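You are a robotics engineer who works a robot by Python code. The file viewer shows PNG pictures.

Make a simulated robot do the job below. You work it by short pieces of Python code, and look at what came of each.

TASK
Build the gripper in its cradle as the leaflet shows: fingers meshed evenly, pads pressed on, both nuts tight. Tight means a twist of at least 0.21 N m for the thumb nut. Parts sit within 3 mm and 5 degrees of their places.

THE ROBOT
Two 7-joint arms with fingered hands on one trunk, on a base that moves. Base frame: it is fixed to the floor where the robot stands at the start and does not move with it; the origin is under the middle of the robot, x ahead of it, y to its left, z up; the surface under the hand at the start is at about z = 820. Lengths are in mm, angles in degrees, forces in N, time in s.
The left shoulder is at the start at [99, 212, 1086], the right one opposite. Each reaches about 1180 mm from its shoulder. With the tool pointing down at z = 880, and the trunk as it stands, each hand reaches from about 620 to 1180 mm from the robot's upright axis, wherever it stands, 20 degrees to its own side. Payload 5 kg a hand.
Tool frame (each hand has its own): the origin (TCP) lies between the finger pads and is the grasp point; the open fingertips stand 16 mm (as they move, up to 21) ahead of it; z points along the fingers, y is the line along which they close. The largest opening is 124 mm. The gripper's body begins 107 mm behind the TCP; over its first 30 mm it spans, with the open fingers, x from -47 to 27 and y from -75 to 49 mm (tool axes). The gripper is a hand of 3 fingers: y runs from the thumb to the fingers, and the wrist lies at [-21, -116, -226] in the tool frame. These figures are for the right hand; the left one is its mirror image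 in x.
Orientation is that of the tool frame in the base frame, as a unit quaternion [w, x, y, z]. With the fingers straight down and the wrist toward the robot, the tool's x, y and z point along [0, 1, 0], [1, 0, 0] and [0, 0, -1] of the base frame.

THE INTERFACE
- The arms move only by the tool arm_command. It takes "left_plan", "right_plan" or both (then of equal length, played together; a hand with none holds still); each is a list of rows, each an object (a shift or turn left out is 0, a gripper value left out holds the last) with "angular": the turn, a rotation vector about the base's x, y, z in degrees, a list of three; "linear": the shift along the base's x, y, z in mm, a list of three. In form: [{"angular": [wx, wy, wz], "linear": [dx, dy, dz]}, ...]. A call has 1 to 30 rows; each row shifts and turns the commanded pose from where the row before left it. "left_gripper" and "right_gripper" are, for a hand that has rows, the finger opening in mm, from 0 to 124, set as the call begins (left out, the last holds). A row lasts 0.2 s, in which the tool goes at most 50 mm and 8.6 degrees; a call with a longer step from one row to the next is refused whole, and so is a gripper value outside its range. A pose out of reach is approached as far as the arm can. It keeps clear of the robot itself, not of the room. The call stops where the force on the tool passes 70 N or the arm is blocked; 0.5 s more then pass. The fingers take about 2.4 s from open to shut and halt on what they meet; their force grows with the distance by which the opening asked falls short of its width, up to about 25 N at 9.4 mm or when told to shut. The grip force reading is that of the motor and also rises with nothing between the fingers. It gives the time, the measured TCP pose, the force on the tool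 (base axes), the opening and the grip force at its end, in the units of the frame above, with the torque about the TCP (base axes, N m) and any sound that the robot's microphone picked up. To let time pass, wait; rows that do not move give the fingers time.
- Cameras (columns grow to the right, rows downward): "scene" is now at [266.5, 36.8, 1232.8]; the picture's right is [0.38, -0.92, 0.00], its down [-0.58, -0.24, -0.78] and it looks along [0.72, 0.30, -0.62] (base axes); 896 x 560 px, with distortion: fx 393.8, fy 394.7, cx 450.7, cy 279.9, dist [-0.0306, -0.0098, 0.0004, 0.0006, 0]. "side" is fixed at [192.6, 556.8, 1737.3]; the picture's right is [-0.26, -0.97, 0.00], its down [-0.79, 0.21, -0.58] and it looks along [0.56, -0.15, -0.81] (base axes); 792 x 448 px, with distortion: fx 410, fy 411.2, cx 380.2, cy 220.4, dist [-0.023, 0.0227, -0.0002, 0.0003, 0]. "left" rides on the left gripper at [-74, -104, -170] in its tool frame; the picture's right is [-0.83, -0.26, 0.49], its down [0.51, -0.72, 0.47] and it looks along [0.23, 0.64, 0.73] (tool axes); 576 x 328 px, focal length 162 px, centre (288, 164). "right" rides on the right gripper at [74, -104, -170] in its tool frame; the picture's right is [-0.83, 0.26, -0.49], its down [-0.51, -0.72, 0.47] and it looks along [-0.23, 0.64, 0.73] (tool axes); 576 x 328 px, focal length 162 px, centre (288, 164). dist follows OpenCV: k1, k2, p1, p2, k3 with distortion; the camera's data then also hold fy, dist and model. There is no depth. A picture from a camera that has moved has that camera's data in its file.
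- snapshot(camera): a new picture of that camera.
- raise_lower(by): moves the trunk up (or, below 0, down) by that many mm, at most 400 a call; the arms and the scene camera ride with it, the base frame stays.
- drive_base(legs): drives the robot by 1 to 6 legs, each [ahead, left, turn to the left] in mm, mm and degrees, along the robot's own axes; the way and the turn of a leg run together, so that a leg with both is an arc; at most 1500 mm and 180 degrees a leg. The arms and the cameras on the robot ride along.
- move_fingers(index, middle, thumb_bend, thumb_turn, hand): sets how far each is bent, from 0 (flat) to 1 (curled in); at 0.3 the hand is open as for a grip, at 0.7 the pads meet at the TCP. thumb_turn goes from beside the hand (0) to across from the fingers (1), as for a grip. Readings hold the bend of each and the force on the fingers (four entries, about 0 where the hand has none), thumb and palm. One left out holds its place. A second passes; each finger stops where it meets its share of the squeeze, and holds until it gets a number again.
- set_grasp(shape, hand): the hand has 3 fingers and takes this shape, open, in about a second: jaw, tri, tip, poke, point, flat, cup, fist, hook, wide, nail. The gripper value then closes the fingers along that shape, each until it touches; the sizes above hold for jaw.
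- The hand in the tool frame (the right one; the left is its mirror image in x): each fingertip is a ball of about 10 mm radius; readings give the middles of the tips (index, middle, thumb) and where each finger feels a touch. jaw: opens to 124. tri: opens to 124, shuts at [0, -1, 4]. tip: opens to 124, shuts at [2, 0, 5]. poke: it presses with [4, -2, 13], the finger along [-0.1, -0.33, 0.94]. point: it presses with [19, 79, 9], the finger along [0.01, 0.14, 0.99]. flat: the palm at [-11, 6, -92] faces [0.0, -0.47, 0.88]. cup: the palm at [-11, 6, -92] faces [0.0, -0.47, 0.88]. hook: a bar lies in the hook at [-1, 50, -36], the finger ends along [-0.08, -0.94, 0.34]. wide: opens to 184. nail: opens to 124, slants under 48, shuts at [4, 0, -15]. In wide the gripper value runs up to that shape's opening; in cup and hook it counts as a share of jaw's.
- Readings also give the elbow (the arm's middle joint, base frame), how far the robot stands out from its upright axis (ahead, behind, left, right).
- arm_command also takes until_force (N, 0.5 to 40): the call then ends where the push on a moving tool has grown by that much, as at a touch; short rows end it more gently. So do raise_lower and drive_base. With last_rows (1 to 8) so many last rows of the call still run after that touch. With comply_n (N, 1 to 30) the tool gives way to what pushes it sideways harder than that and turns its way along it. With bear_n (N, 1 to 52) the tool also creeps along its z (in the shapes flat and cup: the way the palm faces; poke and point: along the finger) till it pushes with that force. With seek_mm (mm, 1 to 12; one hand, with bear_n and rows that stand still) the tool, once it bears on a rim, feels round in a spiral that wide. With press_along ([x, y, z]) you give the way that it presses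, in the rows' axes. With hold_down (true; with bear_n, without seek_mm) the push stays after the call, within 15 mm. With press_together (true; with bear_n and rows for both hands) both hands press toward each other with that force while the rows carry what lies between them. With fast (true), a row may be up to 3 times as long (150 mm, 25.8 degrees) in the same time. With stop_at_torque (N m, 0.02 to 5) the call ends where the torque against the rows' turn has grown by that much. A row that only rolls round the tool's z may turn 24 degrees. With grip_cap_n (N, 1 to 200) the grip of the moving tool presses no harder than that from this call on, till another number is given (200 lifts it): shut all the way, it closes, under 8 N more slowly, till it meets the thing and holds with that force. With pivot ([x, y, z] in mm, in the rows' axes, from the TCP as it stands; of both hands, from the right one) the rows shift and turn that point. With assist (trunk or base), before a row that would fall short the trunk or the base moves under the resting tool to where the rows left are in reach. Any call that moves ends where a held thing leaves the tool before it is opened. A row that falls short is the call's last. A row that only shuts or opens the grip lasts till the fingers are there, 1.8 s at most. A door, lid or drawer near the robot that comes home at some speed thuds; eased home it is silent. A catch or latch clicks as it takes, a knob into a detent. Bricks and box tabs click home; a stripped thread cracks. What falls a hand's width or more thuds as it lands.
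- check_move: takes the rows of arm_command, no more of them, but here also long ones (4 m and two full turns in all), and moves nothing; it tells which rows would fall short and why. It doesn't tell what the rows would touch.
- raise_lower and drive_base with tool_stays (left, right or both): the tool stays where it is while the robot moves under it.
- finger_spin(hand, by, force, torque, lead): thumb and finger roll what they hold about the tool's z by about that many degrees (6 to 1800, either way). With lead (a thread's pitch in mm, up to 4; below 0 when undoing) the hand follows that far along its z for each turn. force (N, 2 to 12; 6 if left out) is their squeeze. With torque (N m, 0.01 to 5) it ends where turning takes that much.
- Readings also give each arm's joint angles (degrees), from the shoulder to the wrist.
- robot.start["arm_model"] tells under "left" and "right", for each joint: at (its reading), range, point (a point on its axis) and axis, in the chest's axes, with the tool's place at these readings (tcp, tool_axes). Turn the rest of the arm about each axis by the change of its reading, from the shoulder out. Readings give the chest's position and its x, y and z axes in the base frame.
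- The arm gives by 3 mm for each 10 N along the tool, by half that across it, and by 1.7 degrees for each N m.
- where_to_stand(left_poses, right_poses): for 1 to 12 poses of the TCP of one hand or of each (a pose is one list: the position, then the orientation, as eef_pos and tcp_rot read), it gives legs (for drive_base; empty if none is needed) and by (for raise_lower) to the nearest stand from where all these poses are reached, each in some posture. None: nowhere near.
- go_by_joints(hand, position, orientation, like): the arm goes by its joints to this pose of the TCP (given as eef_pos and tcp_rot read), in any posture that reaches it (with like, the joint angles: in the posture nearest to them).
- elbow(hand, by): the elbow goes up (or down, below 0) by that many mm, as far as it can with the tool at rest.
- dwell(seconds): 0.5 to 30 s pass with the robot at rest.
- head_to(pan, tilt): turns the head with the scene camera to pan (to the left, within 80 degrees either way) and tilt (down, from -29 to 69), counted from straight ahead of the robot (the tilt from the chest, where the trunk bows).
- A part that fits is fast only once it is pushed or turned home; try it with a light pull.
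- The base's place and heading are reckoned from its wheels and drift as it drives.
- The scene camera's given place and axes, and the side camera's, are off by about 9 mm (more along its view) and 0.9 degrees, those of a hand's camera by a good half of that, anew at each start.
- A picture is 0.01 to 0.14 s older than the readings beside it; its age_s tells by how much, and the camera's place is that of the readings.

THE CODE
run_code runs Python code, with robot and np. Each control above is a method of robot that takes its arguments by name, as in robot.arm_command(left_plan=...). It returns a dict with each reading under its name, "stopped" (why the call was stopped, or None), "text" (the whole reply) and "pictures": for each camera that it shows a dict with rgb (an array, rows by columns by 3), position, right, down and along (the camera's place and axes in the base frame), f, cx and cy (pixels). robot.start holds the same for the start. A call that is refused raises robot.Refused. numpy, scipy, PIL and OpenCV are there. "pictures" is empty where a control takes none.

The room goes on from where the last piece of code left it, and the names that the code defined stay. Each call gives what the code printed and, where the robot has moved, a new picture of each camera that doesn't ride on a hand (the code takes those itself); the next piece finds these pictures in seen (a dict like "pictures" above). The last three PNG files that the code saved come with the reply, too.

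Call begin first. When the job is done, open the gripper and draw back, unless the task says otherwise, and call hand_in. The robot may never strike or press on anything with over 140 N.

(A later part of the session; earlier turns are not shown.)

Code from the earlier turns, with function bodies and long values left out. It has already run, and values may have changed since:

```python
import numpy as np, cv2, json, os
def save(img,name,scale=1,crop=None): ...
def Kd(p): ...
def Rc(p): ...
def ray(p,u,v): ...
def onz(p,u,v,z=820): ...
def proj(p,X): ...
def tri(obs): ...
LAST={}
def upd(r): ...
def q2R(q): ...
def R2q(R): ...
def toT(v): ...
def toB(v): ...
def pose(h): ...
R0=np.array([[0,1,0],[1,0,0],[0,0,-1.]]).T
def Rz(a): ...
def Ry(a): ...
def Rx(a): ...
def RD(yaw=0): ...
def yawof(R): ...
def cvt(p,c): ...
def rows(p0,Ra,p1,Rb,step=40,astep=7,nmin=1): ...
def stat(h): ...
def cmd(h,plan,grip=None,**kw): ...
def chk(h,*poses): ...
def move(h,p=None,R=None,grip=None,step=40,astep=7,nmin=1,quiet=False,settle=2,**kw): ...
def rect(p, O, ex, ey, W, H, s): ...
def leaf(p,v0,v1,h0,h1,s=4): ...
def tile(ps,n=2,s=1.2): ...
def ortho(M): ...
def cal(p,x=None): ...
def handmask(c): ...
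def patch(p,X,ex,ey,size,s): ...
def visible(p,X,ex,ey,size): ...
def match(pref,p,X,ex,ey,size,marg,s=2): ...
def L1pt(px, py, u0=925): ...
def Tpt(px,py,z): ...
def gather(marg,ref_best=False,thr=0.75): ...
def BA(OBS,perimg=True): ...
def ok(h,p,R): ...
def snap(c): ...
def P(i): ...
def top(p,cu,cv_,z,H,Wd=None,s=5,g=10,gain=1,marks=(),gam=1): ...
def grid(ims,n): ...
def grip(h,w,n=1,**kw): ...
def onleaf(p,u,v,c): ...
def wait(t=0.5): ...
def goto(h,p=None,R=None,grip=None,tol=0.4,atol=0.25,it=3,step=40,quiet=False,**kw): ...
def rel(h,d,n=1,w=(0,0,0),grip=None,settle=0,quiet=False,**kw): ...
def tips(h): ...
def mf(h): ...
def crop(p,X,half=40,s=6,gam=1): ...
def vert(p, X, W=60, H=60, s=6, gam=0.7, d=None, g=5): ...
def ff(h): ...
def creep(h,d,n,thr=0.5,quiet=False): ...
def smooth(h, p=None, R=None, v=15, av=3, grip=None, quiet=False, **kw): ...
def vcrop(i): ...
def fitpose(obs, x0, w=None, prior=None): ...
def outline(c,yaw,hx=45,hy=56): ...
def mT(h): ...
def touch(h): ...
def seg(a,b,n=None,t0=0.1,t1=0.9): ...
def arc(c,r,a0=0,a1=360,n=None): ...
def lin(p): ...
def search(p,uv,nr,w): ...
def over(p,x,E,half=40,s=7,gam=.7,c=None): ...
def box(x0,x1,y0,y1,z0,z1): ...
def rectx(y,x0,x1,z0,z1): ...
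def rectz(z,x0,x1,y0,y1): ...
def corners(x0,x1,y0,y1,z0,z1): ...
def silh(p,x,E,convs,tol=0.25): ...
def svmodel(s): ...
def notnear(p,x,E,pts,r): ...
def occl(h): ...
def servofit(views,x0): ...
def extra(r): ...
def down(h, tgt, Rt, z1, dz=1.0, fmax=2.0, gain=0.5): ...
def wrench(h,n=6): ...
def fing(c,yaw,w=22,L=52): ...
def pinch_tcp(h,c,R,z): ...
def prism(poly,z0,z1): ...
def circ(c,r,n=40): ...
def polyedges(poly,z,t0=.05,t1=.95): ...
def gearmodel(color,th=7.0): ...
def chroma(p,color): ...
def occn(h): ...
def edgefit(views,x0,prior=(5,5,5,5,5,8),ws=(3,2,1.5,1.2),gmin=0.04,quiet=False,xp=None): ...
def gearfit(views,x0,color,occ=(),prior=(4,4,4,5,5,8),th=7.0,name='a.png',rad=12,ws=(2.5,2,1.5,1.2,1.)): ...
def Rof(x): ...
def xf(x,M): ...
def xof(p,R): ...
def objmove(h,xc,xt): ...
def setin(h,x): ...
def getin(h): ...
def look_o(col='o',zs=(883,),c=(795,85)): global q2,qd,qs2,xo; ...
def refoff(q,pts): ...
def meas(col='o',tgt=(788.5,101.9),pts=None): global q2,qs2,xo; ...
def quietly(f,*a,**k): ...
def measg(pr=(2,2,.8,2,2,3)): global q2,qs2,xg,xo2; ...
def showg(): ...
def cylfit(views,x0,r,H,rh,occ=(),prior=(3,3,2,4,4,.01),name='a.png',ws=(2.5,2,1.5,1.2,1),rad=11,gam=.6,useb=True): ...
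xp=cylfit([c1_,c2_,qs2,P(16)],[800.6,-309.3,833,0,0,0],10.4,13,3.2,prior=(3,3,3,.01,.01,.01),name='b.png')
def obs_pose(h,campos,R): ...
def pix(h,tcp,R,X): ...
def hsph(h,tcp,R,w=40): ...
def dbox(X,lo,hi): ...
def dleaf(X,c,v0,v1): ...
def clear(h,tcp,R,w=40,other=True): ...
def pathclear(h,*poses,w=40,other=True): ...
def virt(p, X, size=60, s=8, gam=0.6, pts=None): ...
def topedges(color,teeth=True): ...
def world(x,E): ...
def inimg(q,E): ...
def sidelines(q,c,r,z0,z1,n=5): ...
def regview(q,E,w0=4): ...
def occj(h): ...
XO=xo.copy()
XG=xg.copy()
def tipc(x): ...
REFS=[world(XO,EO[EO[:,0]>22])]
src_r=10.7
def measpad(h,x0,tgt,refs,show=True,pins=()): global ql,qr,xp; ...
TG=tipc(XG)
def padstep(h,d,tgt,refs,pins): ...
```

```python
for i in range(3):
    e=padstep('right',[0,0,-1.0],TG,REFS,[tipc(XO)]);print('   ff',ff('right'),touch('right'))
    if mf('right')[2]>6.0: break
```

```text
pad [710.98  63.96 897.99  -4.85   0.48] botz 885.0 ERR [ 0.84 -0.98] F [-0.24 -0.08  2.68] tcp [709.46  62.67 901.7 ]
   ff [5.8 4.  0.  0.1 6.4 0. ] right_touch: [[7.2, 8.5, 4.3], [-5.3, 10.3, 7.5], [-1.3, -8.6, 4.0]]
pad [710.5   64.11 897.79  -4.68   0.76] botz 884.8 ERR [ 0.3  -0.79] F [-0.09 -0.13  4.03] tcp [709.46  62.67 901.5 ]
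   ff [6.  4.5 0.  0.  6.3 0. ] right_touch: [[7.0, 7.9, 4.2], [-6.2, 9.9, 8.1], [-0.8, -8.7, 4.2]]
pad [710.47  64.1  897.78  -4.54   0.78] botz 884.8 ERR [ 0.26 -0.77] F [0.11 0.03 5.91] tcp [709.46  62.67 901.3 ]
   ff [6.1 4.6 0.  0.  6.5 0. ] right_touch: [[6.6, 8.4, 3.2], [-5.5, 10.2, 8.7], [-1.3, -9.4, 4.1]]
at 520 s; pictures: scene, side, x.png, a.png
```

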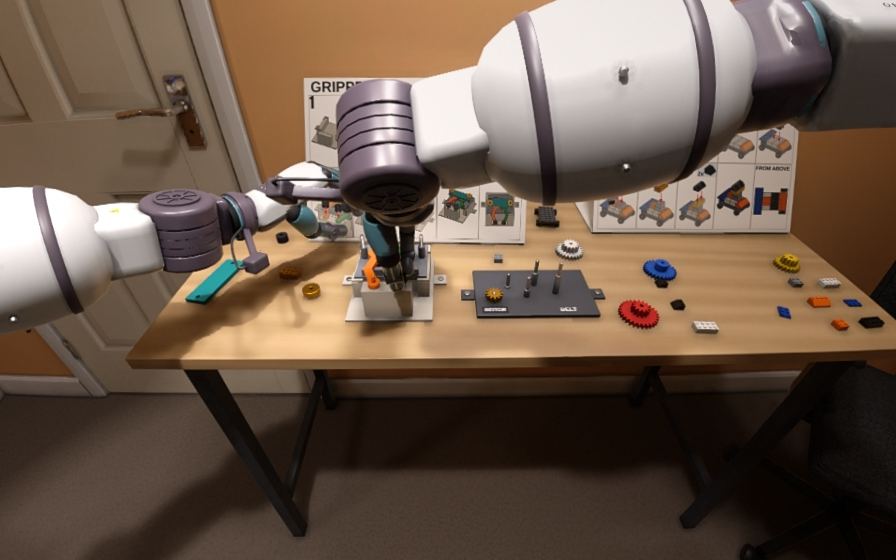

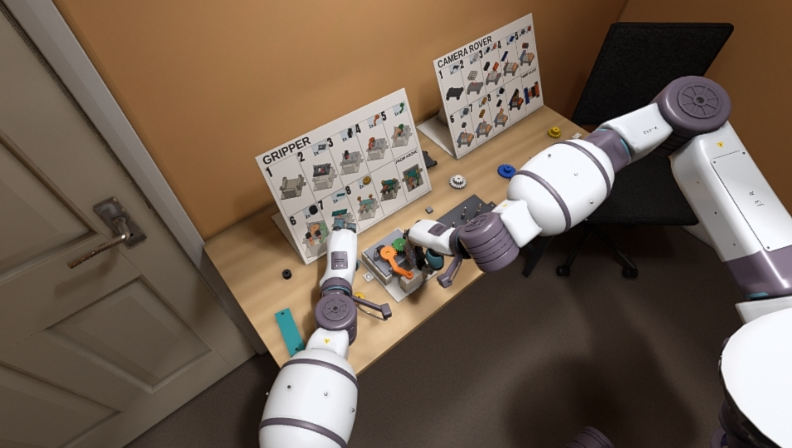

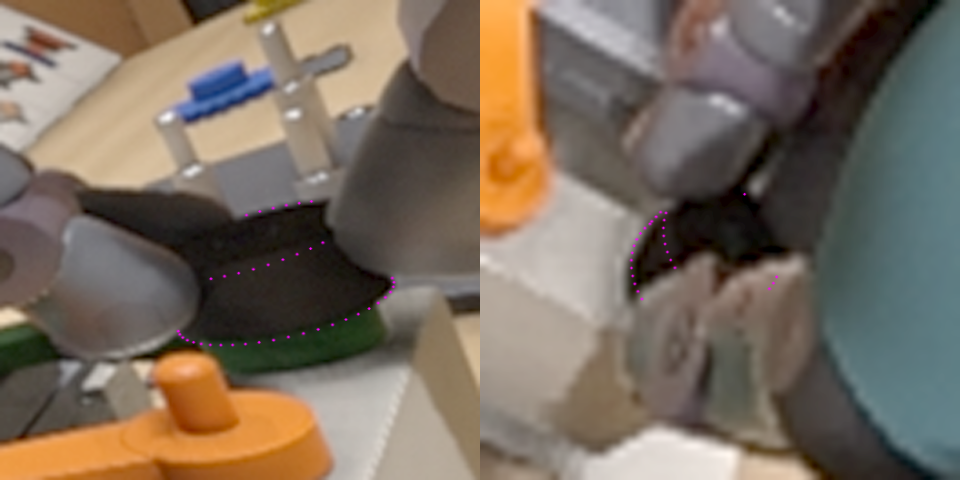

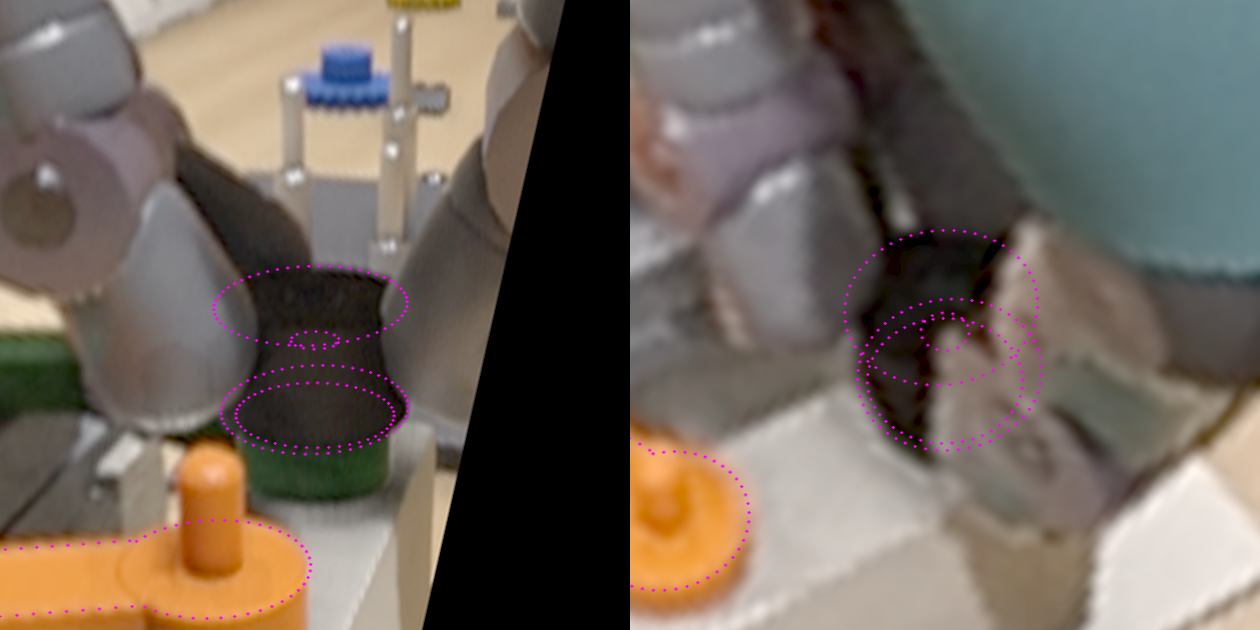

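```python
for i in range(3):
    rel('right',[0,0,0.8],settle=4,quiet=True);print(pose('right')[0],mf('right'),ff('right'))
    if mf('right')[2]<1.5: break
for i in range(3):
    rel('right',[0,-0.9,0],settle=4,quiet=True);print(pose('right')[0],mf('right'),ff('right'))
    if abs(mf('right')[1])>3: break
x0=xp.copy();x0[1]+=pose('right')[0][1]-62.67
e=measpad('right',x0,TG,REFS,pins=[tipc(XO)])
```

```text
[709.37  62.71 901.3 ] [ 0.45 -0.21  5.73] [5.9 4.6 0.  0.  6.7 0. ]
[709.37  62.71 901.4 ] [ 0.3  -0.16  4.31] [6.  4.5 0.1 0.  6.4 0.1]
[709.72  62.78 901.6 ] [-1.5  -0.11  2.73] [5.4 4.  0.1 0.1 7.1 0. ]
[710.41  62.6  900.8 ] [-0.24  0.46  2.86] [5.8 3.6 0.  0.1 6.5 0. ]
[711.23  60.42 901.1 ] [-0.47  0.53  2.92] [4.2 3.2 0.  0.  6.9 0. ]
[708.92  60.84 901.8 ] [-1.88  0.48  2.71] [4.1 2.6 0.1 0.1 7.  0. ]
pad [710.58  62.01 898.01  -4.5    0.91] botz 885.0 ERR [ 0.33 -2.85] F [-1.88  0.48  2.71] tcp [708.92  60.84 901.8 ]
at 527 s; pictures: scene, side, x.png, a.png
```

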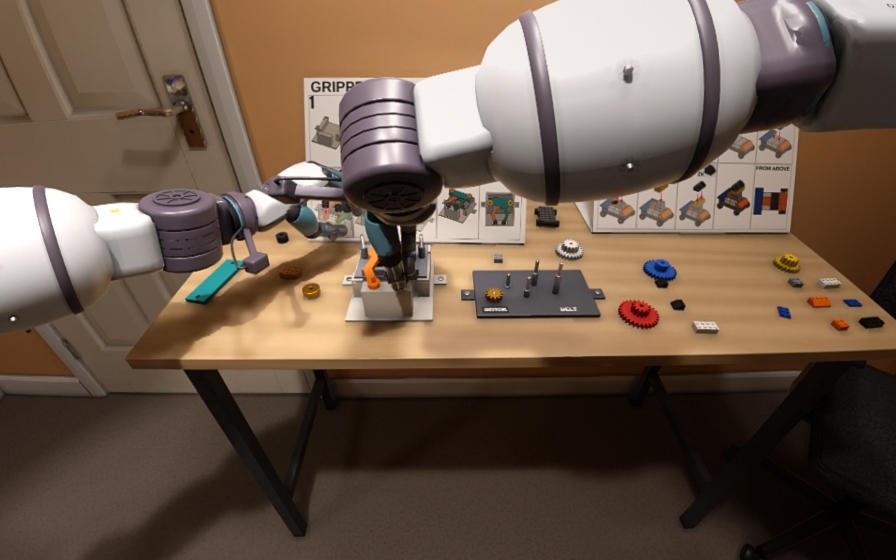

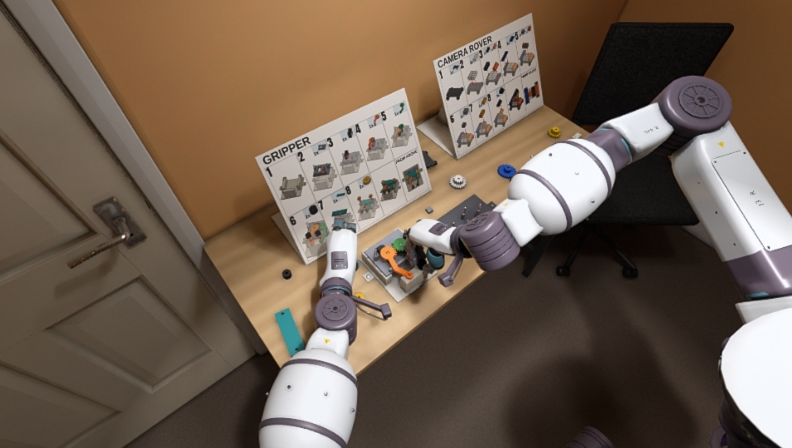

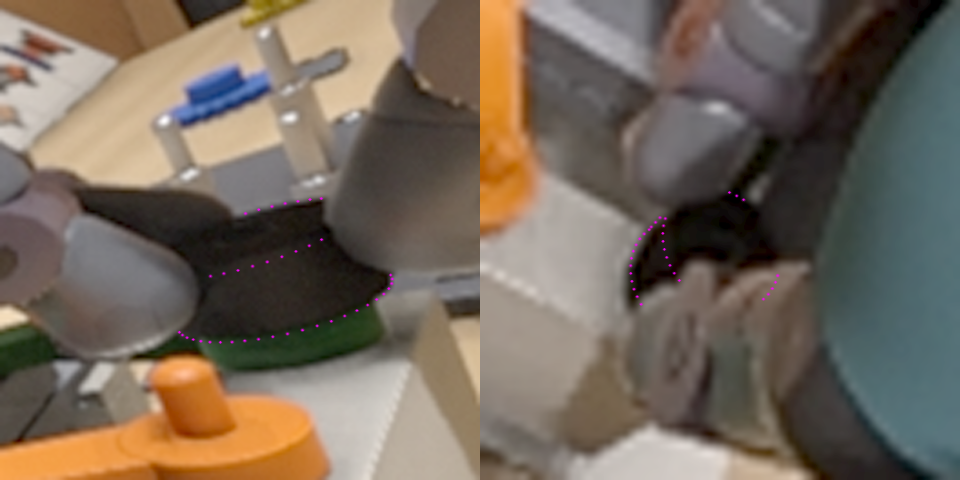

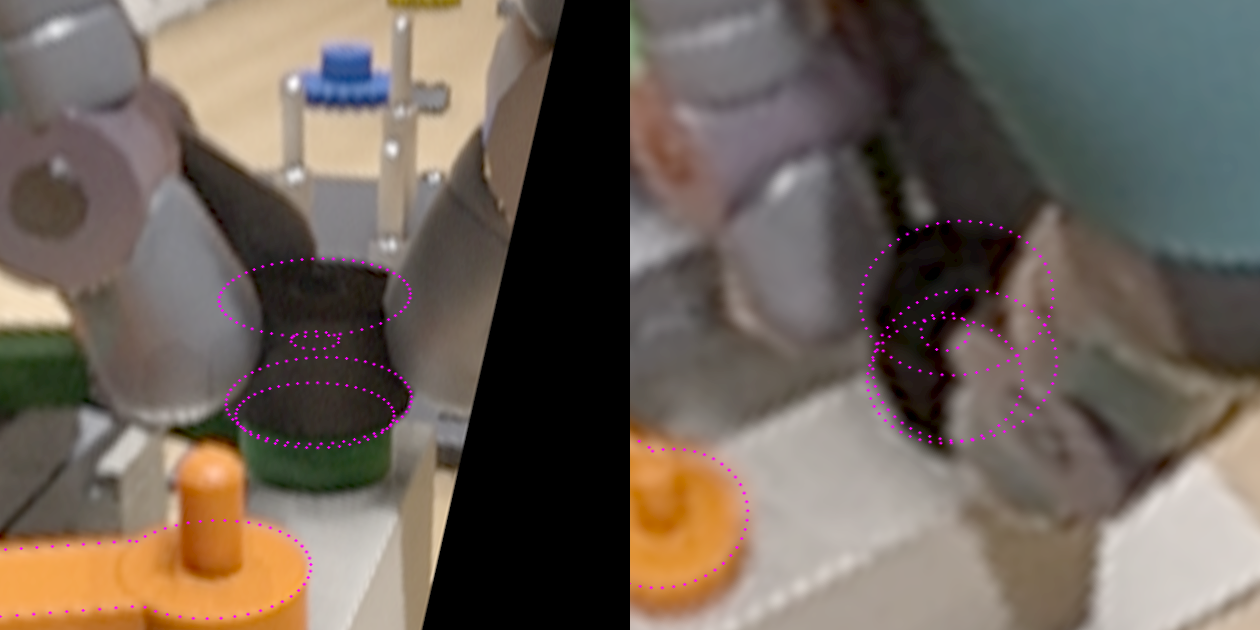

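```python
print(LAST['right_width'])
rel('right',[0.6,0,0.8],settle=3,quiet=True);print(pose('right')[0],mf('right'),ff('right'))
for w in (15,19,24):
    grip('right',w,3);print(w,LAST['right_width'],pose('right')[0],mf('right'),ff('right'))
smooth('right',pose('right')[0]+[0,0,35],v=6)
qr=snap('right');ql=snap('left')
save(np.hstack([virt(q,TG+[0,18,8],90,8,gam=.55) for q in (ql,qr)]),'a.png')
```

```text
11.5
[709.01  60.8  901.8 ] [-1.74  0.7   2.64] [4.1 2.7 0.1 0.  7.  0.1]
15 13.9 [710.51  61.8  900.  ] [-1.09  0.33  1.96] [0.  0.  0.  0.1 1.3 0. ]
19 20.1 [711.01  61.7  900.1 ] [-0.7   0.32  0.25] [0.  0.1 0.  0.  0.3 0. ]
24 24.9 [711.01  61.7  900.  ] [-0.15  0.24  0.46] [0.  0.  0.1 0.  0.1 0. ]
right p [710.86  60.03 935.4 ] yaw -0.2 tilt 2.1 F [-0.62  0.58 -0.3 ] T [-0.    0.02  0.03] w 24.9 g 0.1 ff [0.0, 0.0, 0.1, 0.1, 0.0, 0.1] stop None
at 533 s; pictures: scene, side, a.png
```

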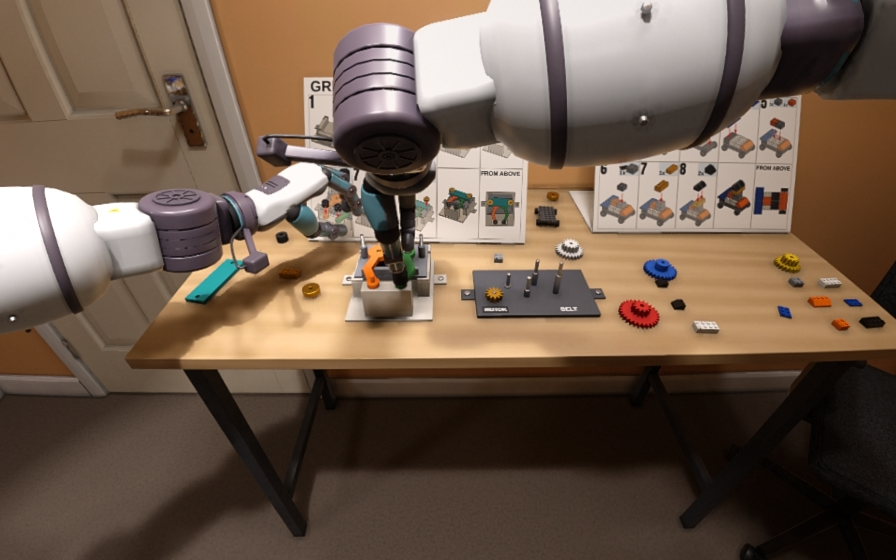

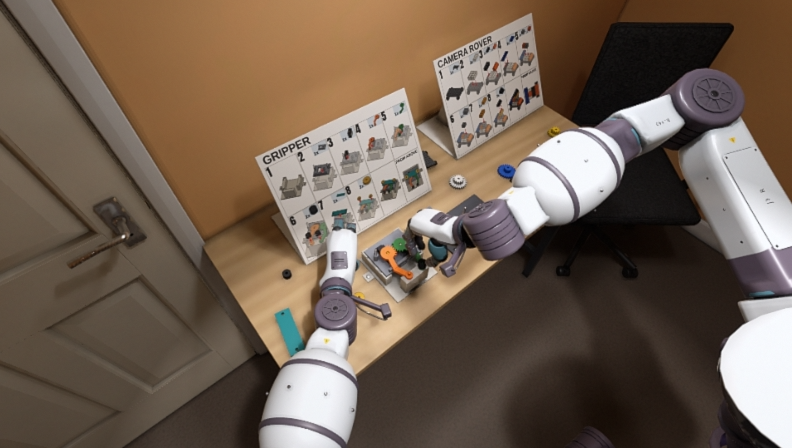

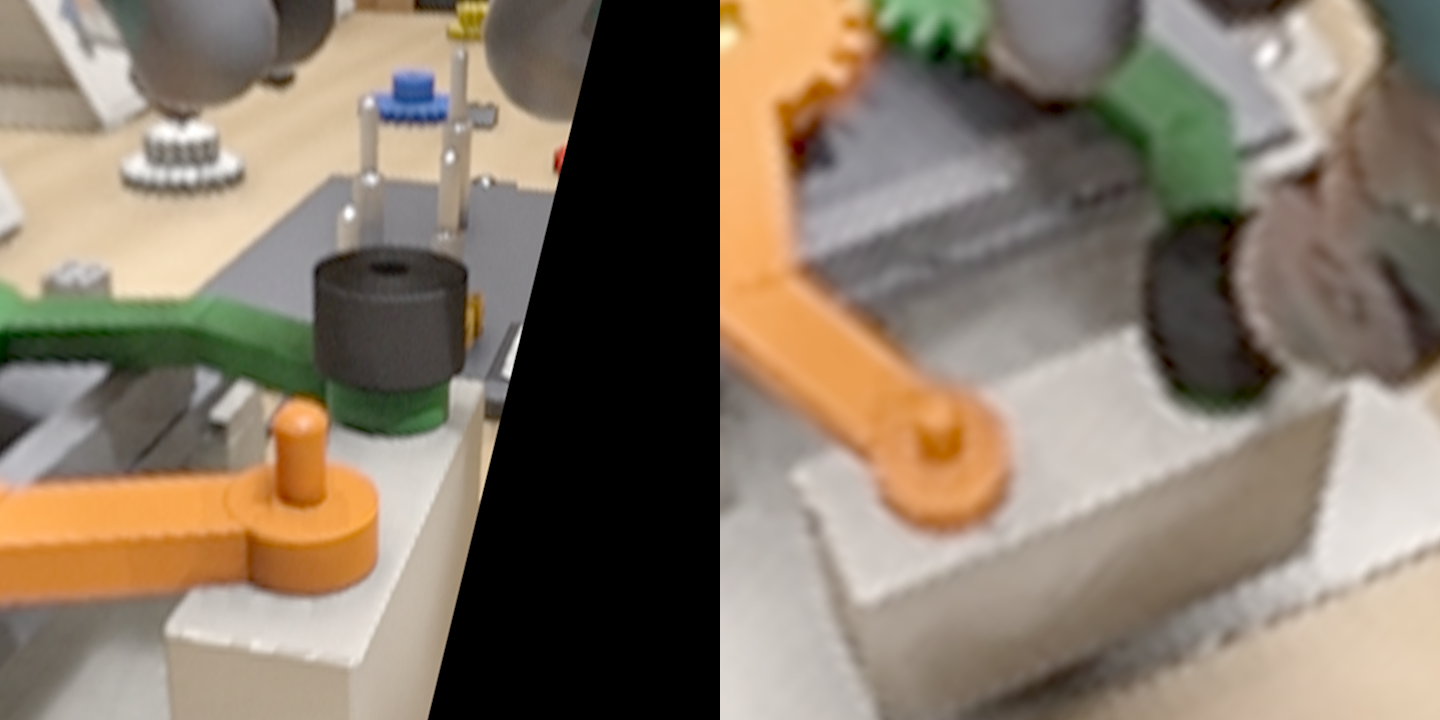

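```python
print(src_r, len(REFS), [r.shape for r in REFS])
vs=[snap('left'),snap('right')]
xg_pad=cylfit(vs,[710.3,61.8,897.5,0,0,0],src_r,13,3.2,occ=occj('right'),name='x.png')
print(xg_pad)
xo=gearfit(vs,XO,'o',occ=occj('right'),name='a.png');print(xo,tipc(xo))
ROR=Rz(33)@Ry(-42)@R0
for cp in [(665,-47,957),(665,-40,975),(655,-30,975)]:
    p=obs_pose('right',cp,ROR);print(cp,p,clear('right',p,ROR,20),pix('right',p,ROR,[710,102,890]),ok('right',p,ROR))
    X,r=hsph('right',p,ROR,20);print('  posts',(dbox(X,(700,-240,820),(815,-45,890))-r).min())
```

```text
10.7 1 [(112, 6)]
x [711.58  61.65 896.98  -1.84  -0.13   0.  ] sd [0.17 0.5  0.28 1.02 0.78 0.01] medres px 0.16 off [-0.11  0.01  0.02  0.25]
[711.58  61.65 896.98  -1.84  -0.13   0.  ]
x [789.84 102.94 882.93  -0.98   0.   181.22] sd [0.23 0.35 0.3  0.5  0.18 0.23] medres px 0.23 off [ 0.07 -0.08 -0.2   0.07]
[789.84 102.94 882.93  -0.98   0.   181.22] [711.06 101.27 882.96]
(665, -47, 957) [865.52  -5.01 900.25] {'table': (51, 0), 'cradle': (15, 0), 'leaf1': (46, 9), 'leaf2': (271, 15), 'wall': (254, 9), 'other': (112, 5)} [ 66.75 128.43  99.17] True
  posts -1.072824564439884
(665, -40, 975) [865.52   1.99 918.25] {'table': (69, 0), 'cradle': (8, 0), 'leaf1': (55, 9), 'leaf2': (283, 14), 'wall': (254, 9), 'other': (105, 5)} [ 59.11 159.12  98.9 ] True
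  posts 18.236642268807216
(655, -30, 975) [855.52  11.99 918.25] {'table': (69, 0), 'cradle': (-4, 0), 'leaf1': (64, 9), 'leaf2': (296, 15), 'wall': (264, 9), 'other': (96, 5)} [ 89.35 169.29 104.92] True
  posts 23.04671808681333
at 533 s; pictures: scene, side, x.png, a.png
```

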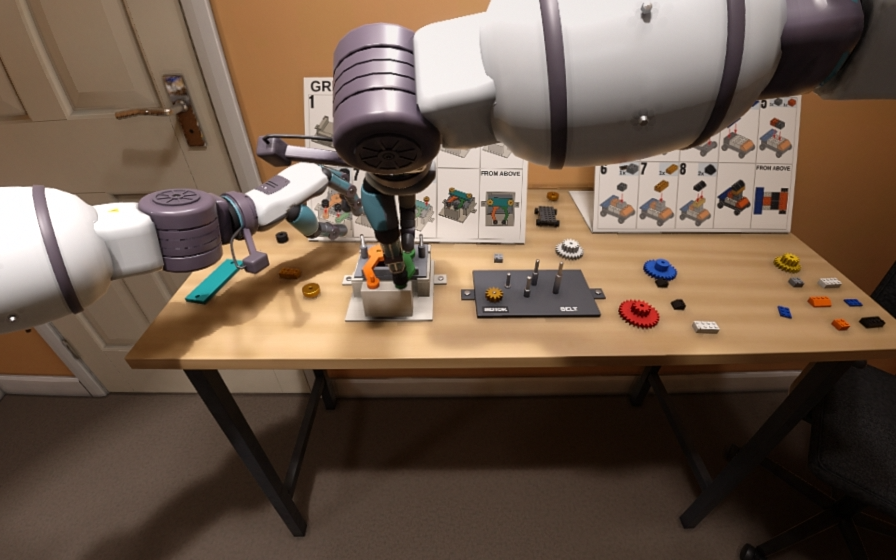

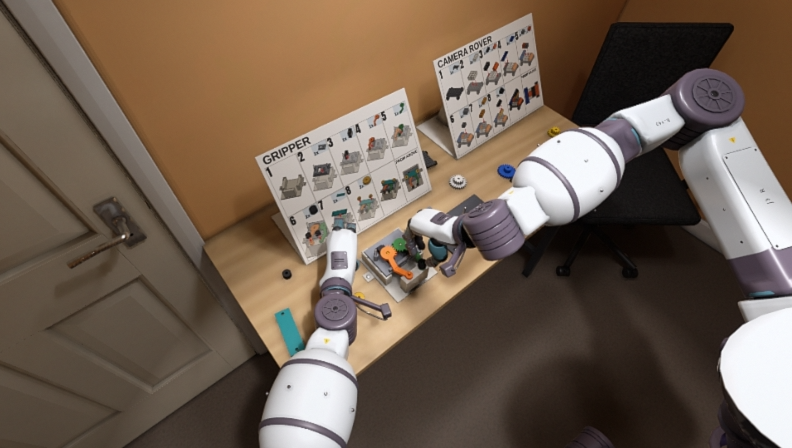

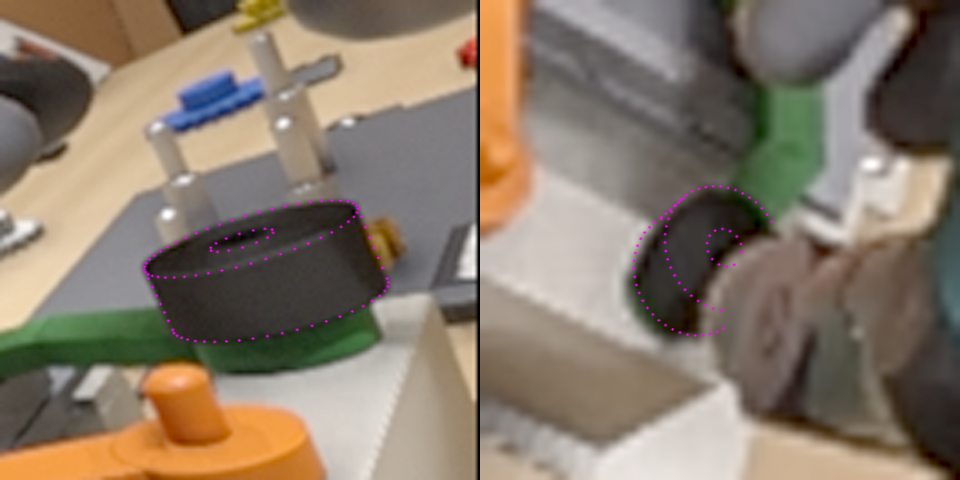

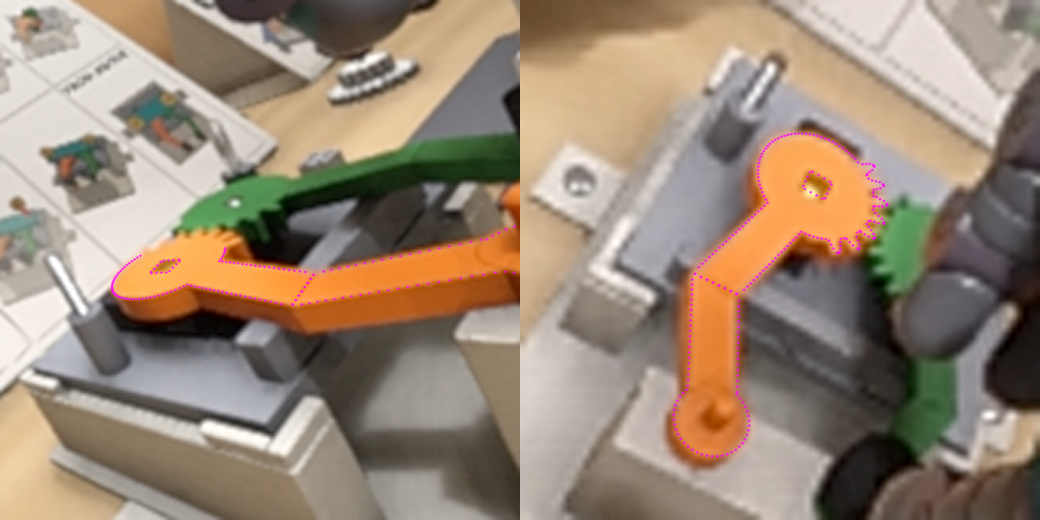

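```python
Rg=Rz(0)@Ry(-2)@R0
pl,Rl=pose('left')
w1=(pl+[-30,90,70],Rl);w2=(np.array([915,318,900.]),Rg);w15=(np.array([880,310,970.]),Rg)
print(pathclear('left',w1,w15,w2,w=30));chk('left',w1,w15,w2)
POR=obs_pose('right',(665,-50,974),ROR)
r1=(np.array([730,20,1000.]),Rg);r2=(POR+[-30,-20,80],ROR);r3=(POR,ROR)
print(pathclear('right',r1,r2,r3,w=24,other=False));chk('right',r1,r2,r3)
```

```text
{'table': (47, 0), 'cradle': (15, 0), 'leaf1': (31, 6), 'leaf2': (443, 5), 'wall': (170, 8), 'other': (96, 8)}
15
every row is in reach
left fingertips at the last pose, as now bent (base frame): [[746.0, 642.0, 896.0], [737.0, 665.0, 896.0], [704.0, 638.0, 897.0]]
{'table': (66, 0), 'cradle': (8, 9), 'leaf1': (54, 9), 'leaf2': (275, 14), 'wall': (252, 9)}
8
every row is in reach
right fingertips at the last pose, as now bent (base frame): [[803.0, 348.0, 928.0], [823.0, 335.0, 928.0], [794.0, 313.0, 900.0]]
at 533 s; pictures: scene, side
```

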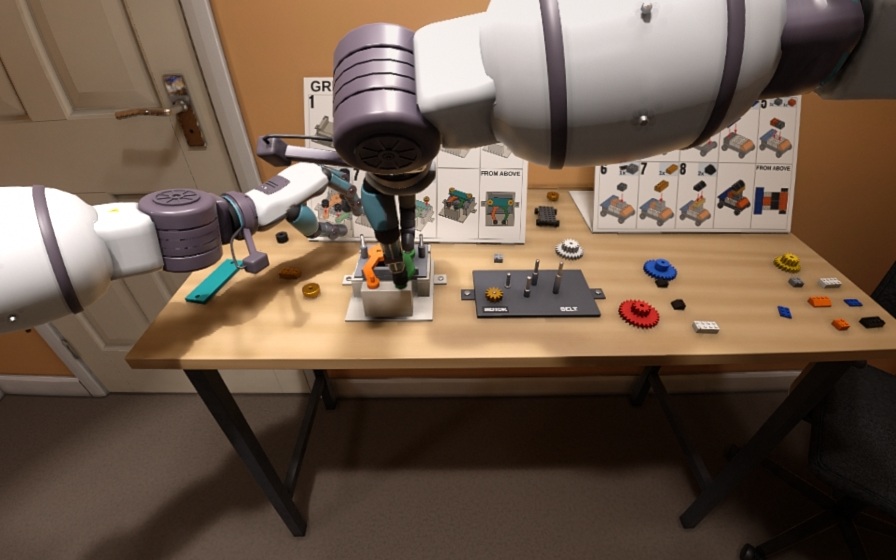

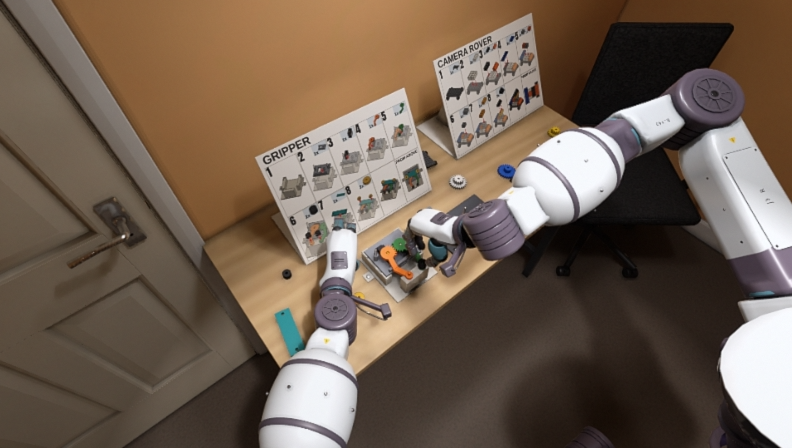

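```python
smooth('left',*w1,v=15);smooth('left',*w15,v=15,av=4)
smooth('right',pose('right')[0]+[0,0,40],v=12);smooth('right',*r1,v=15)
POR=obs_pose('right',(668,-52,975),ROR);r3=(POR,ROR)
smooth('right',*r2,v=15,av=4)
smooth('left',*w2,v=15,av=4,grip=30)
q1=snap('left');qs=snap('scene');qd=snap('side')
save(np.hstack([top(q,921,318,833,70,70,s=7) for q in (q1,qs,qd)]),'a.png');save(q1['rgb'],'b.png',2)
```

```text
left p [835.27 259.   969.6 ] yaw -33.2 tilt 42.1 F [ 1.12  0.08 -1.6 ] T [-0.04  0.02  0.03] w 20.2 g 0.1 ff [0.0, 0.0, 0.0, 0.0, 0.0, 0.0] stop None
left p [879.58 309.23 970.3 ] yaw 0.1 tilt 2.1 F [ 0.24 -0.21 -1.4 ] T [-0.02 -0.    0.  ] w 20.2 g 0.1 ff [0.1, 0.1, 0.1, 0.1, 0.1, 0.0] stop None
right p [713.01  60.   974.3 ] yaw -0.0 tilt 2.1 F [ 0.72 -0.62 -0.1 ] T [ 0.01 -0.    0.03] w 24.9 g 0.1 ff [0.1, 0.0, 0.1, 0.0, 0.0, 0.0] stop None
right p [ 727.58   20.58 1000.9 ] yaw -0.2 tilt 1.8 F [-0.65 -0.27  0.2 ] T [ 0.01 -0.    0.01] w 24.9 g 0.0 ff [0.1, 0.1, 0.0, 0.0, 0.1, 0.1] stop None
right p [835.76 -29.44 999.  ] yaw 33.0 tilt 41.8 F [-0.39 -0.16  0.7 ] T [-0.02  0.01 -0.01] w 25.0 g 0.0 ff [0.0, 0.0, 0.1, 0.0, 0.0, 0.0] stop None
left p [915.19 318.02 900.4 ] yaw 0.1 tilt 2.0 F [ 0.17  0.15 -0.7 ] T [0.04 0.   0.01] w 29.5 g 0.0 ff [0.0, 0.0, 0.0, 0.1, 0.1, 0.0] stop None
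at 551 s; pictures: scene, side, a.png, b.png
```

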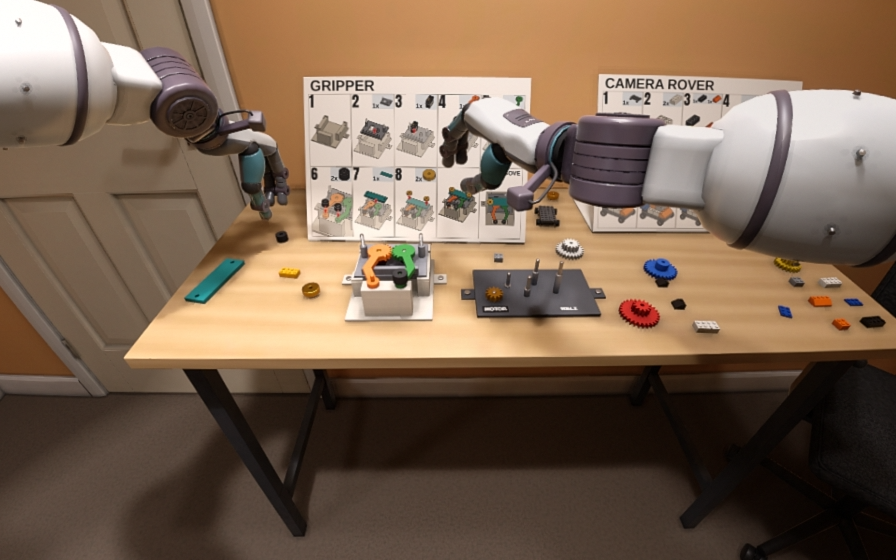

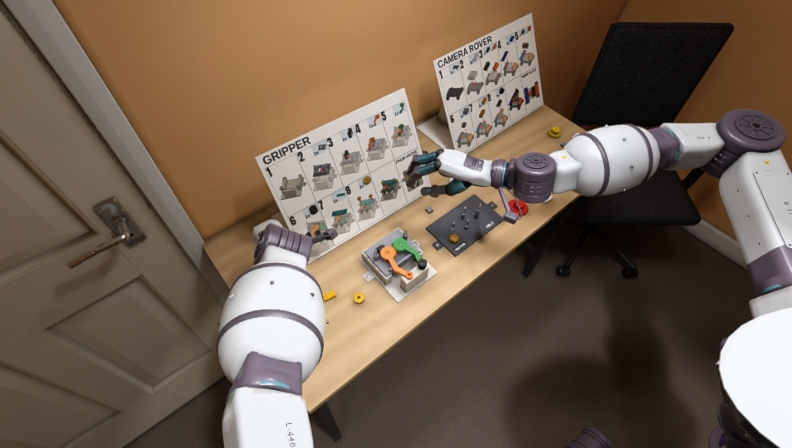

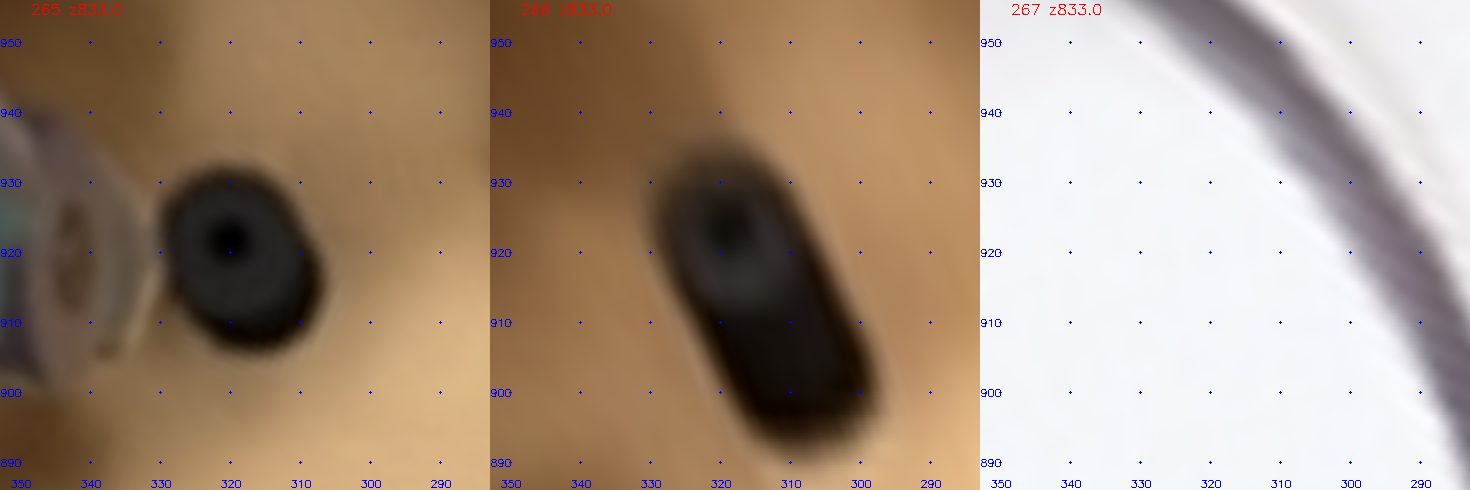

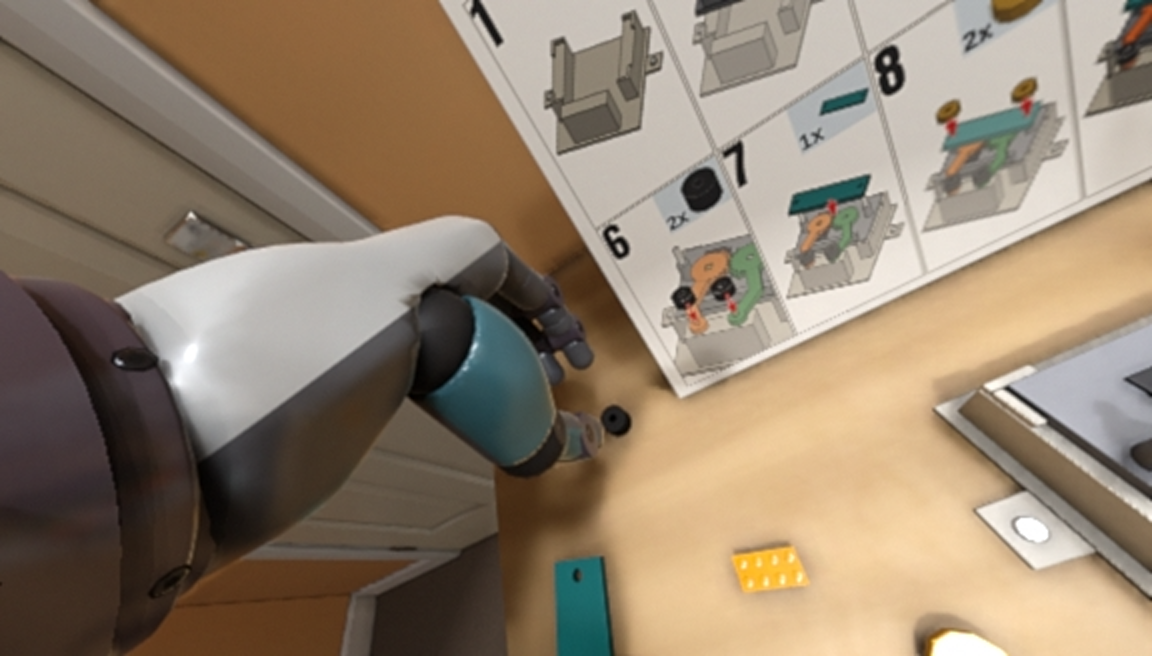

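```python
x1=cylfit([q1,qs],[922,319.5,833,0,0,0],src_r,13,3.2,prior=(3,3,.3,.1,.1,.01),occ=occj('left'),name='x.png');print(x1)
tg=np.array([x1[0]-1.5,x1[1]+0.8,855])
goto('left',tg,Rg,it=2)
print(tips('left'))
q1=snap('left');qs=snap('scene')
x1b=cylfit([q1,qs],x1,src_r,13,3.2,prior=(3,3,.3,.1,.1,.01),occ=occj('left'),name='x.png');print(x1b)
save(np.hstack([virt(q,x1[:3],90,7) for q in (q1,qs)]),'a.png')
```

```text
x [921.83 319.64 833.01   0.    -0.     0.  ] sd [0.47 0.39 0.29 0.1  0.1  0.01] medres px 0.17 off [-0.25  0.31  0.44 -0.16]
[921.83 319.64 833.01   0.    -0.     0.  ]
left p [920.34 321.29 854.4 ] yaw 0.1 tilt 1.9 F [-0.49  0.64  0.1 ] T [0.04 0.01 0.01] w 29.5 g 0.0 ff [0.0, 0.0, 0.0, 0.0, 0.0, 0.0] stop None
[[945.39 309.12 850.84]
 [944.97 333.11 850.28]
 [893.84 321.54 851.03]]
x [922.74 319.21 832.98   0.01  -0.01   0.  ] sd [0.47 0.37 0.29 0.1  0.1  0.01] medres px 0.13 off [-0.15  0.07  0.22  0.05]
[922.74 319.21 832.98   0.01  -0.01   0.  ]
at 553 s; pictures: scene, side, x.png, a.png
```

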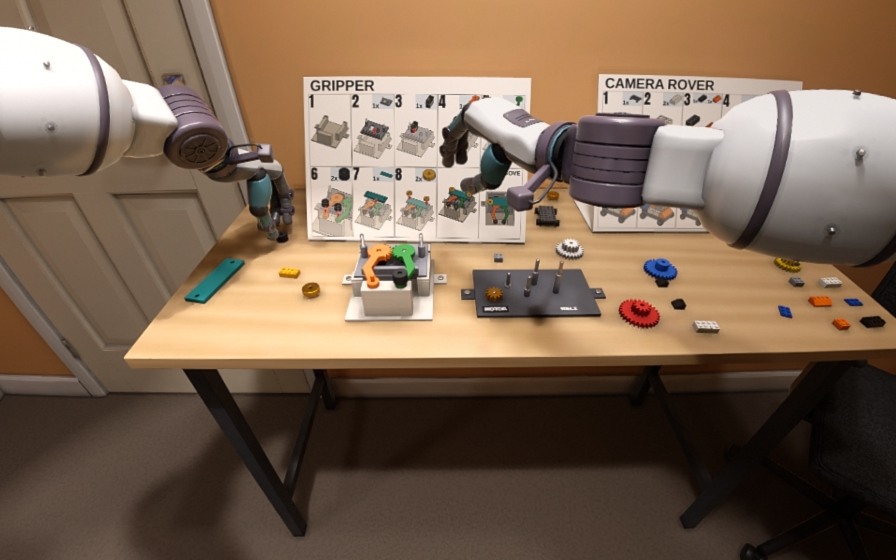

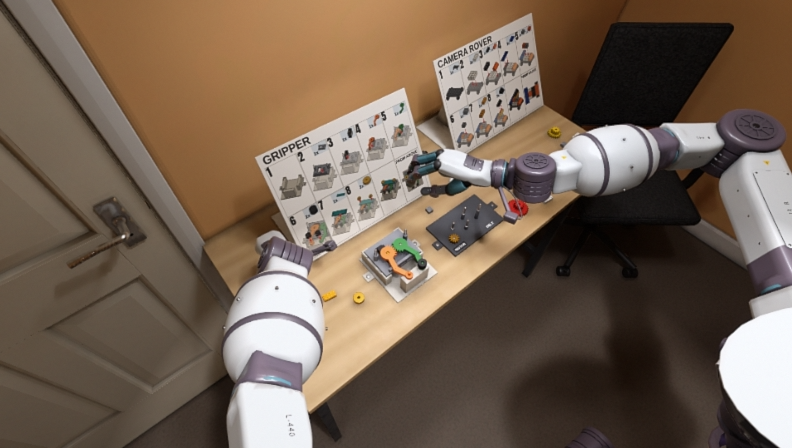

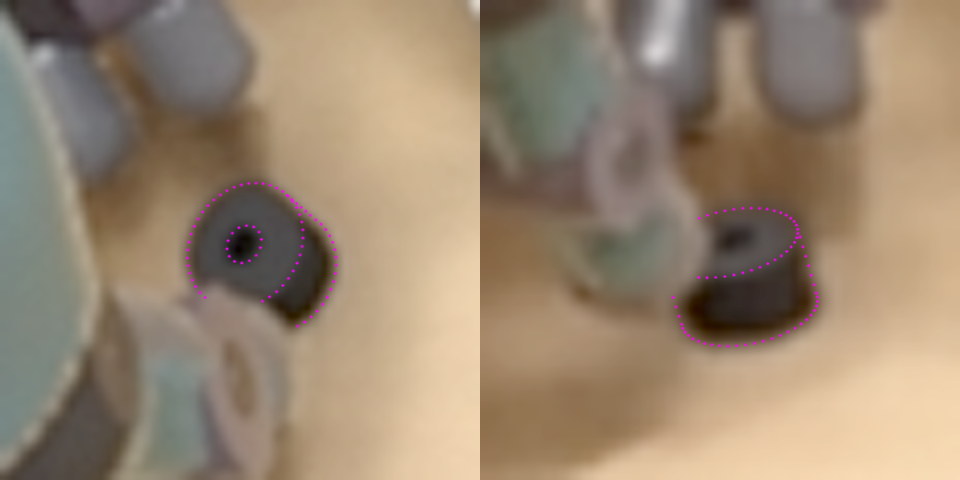

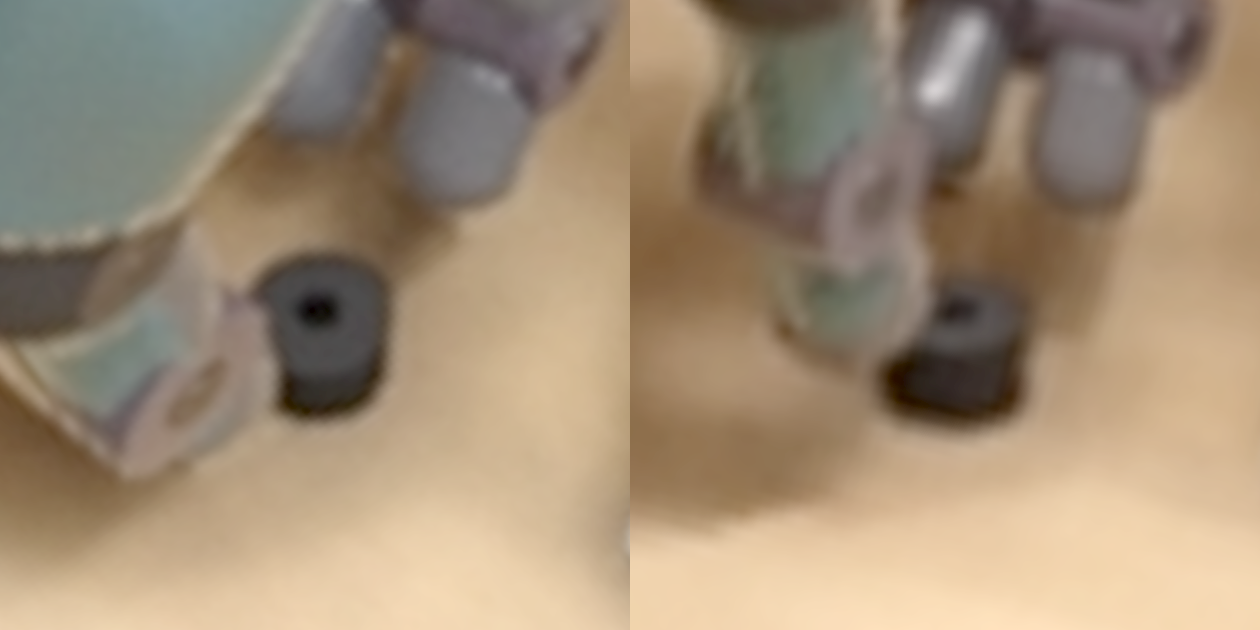

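```python
tg=np.array([920.6,320.0,841.0])
goto('left',tg,Rg,it=2)
for i in range(10):
    p=pose('left')[0];d=np.clip((tg-p)*.5,-.7,.7);d[2]=-1.0
    rel('left',d,settle=3,quiet=True);print(pose('left')[0],ff('left'),mf('left'))
    if ff('left').sum()>0.7 or pose('left')[0][2]<836.0: break
print(tips('left'))
```

```text
left p [922.07 320.24 840.6 ] yaw 0.1 tilt 1.9 F [-0.3 -0.2  0. ] T [ 0.03  0.05 -0.01] w 29.5 g 0.1 ff [0.0, 0.1, 0.0, 0.0, 0.0, 0.0] stop None
[919.57 320.74 840.1 ] [0.1 0.  0.  0.  0.1 0. ] [0.   0.16 0.04]
[921.13 320.85 838.9 ] [0.  0.1 0.  0.  0.  0. ] [-0.1   0.01 -0.19]
[918.99 320.12 839.1 ] [0.  0.  0.1 0.1 0.  0.1] [-0.13  0.06 -0.21]
[921.44 318.45 837.6 ] [0.1 0.  0.1 0.  1.1 0.1] [ 0.16 -0.29  1.06]
[[946.48 306.28 834.04]
 [946.07 330.28 833.48]
 [894.93 318.71 834.23]]
at 558 s; pictures: scene, side
```

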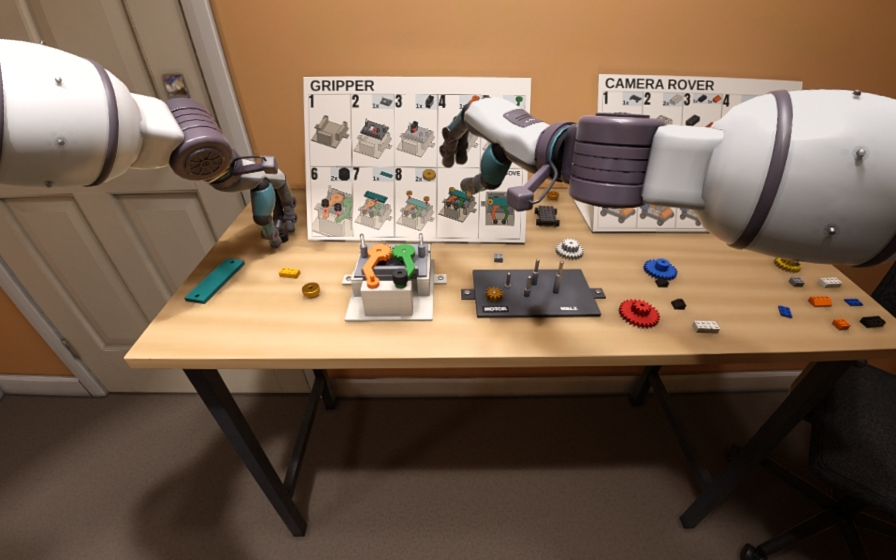

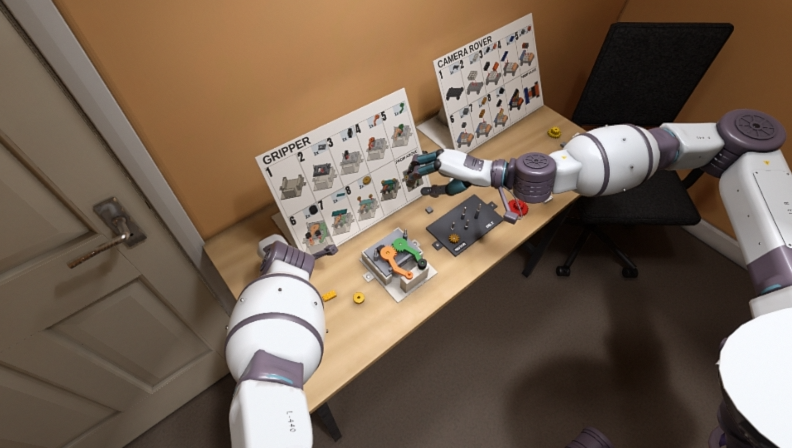

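```python
rel('left',[-0.4,1.4,0],settle=3,quiet=True);print(pose('left')[0],ff('left'),mf('left'))
grip('left',0,8,grip_cap_n=8);stat('left');print(touch('left'),tips('left'))
grip('left',0,4);stat('left');print(touch('left'),mf('left'))
q1=snap('left');qs=snap('scene')
save(np.hstack([virt(q,x1[:3],70,9) for q in (q1,qs)]),'a.png')
```

```text
[921.05 320.13 836.9 ] [0.1 0.  0.  0.  0.3 0.1] [-0.08 -0.26  0.35]
left p [921.05 320.13 836.8 ] yaw 0.1 tilt 1.9 F [-0.08 -0.18  1.1 ] T [-0.   -0.01 -0.03] w 12.5 g 5.4 ff [2.7, 1.3, 0.0, 0.0, 3.9, 0.1] stop None
left_touch: [[-8.7, 8.8, 4.6], [4.8, 4.9, 4.2], [-2.6, -10.4, 3.1]] [[937.34 306.74 831.86]
 [930.   331.53 831.77]
 [902.65 320.49 833.5 ]]
left p [921.18 320.18 836.8 ] yaw 0.1 tilt 1.9 F [0.21 0.24 0.5 ] T [-0.   -0.01  0.01] w 12.5 g 5.8 ff [2.7, 1.3, 0.0, 0.0, 3.9, 0.0] stop None
left_touch: [[-9.6, 9.7, 5.5], [5.1, 4.4, 4.7], [-2.2, -11.8, 3.7]] [0.13 0.09 0.02]
at 562 s; pictures: scene, side, a.png
```

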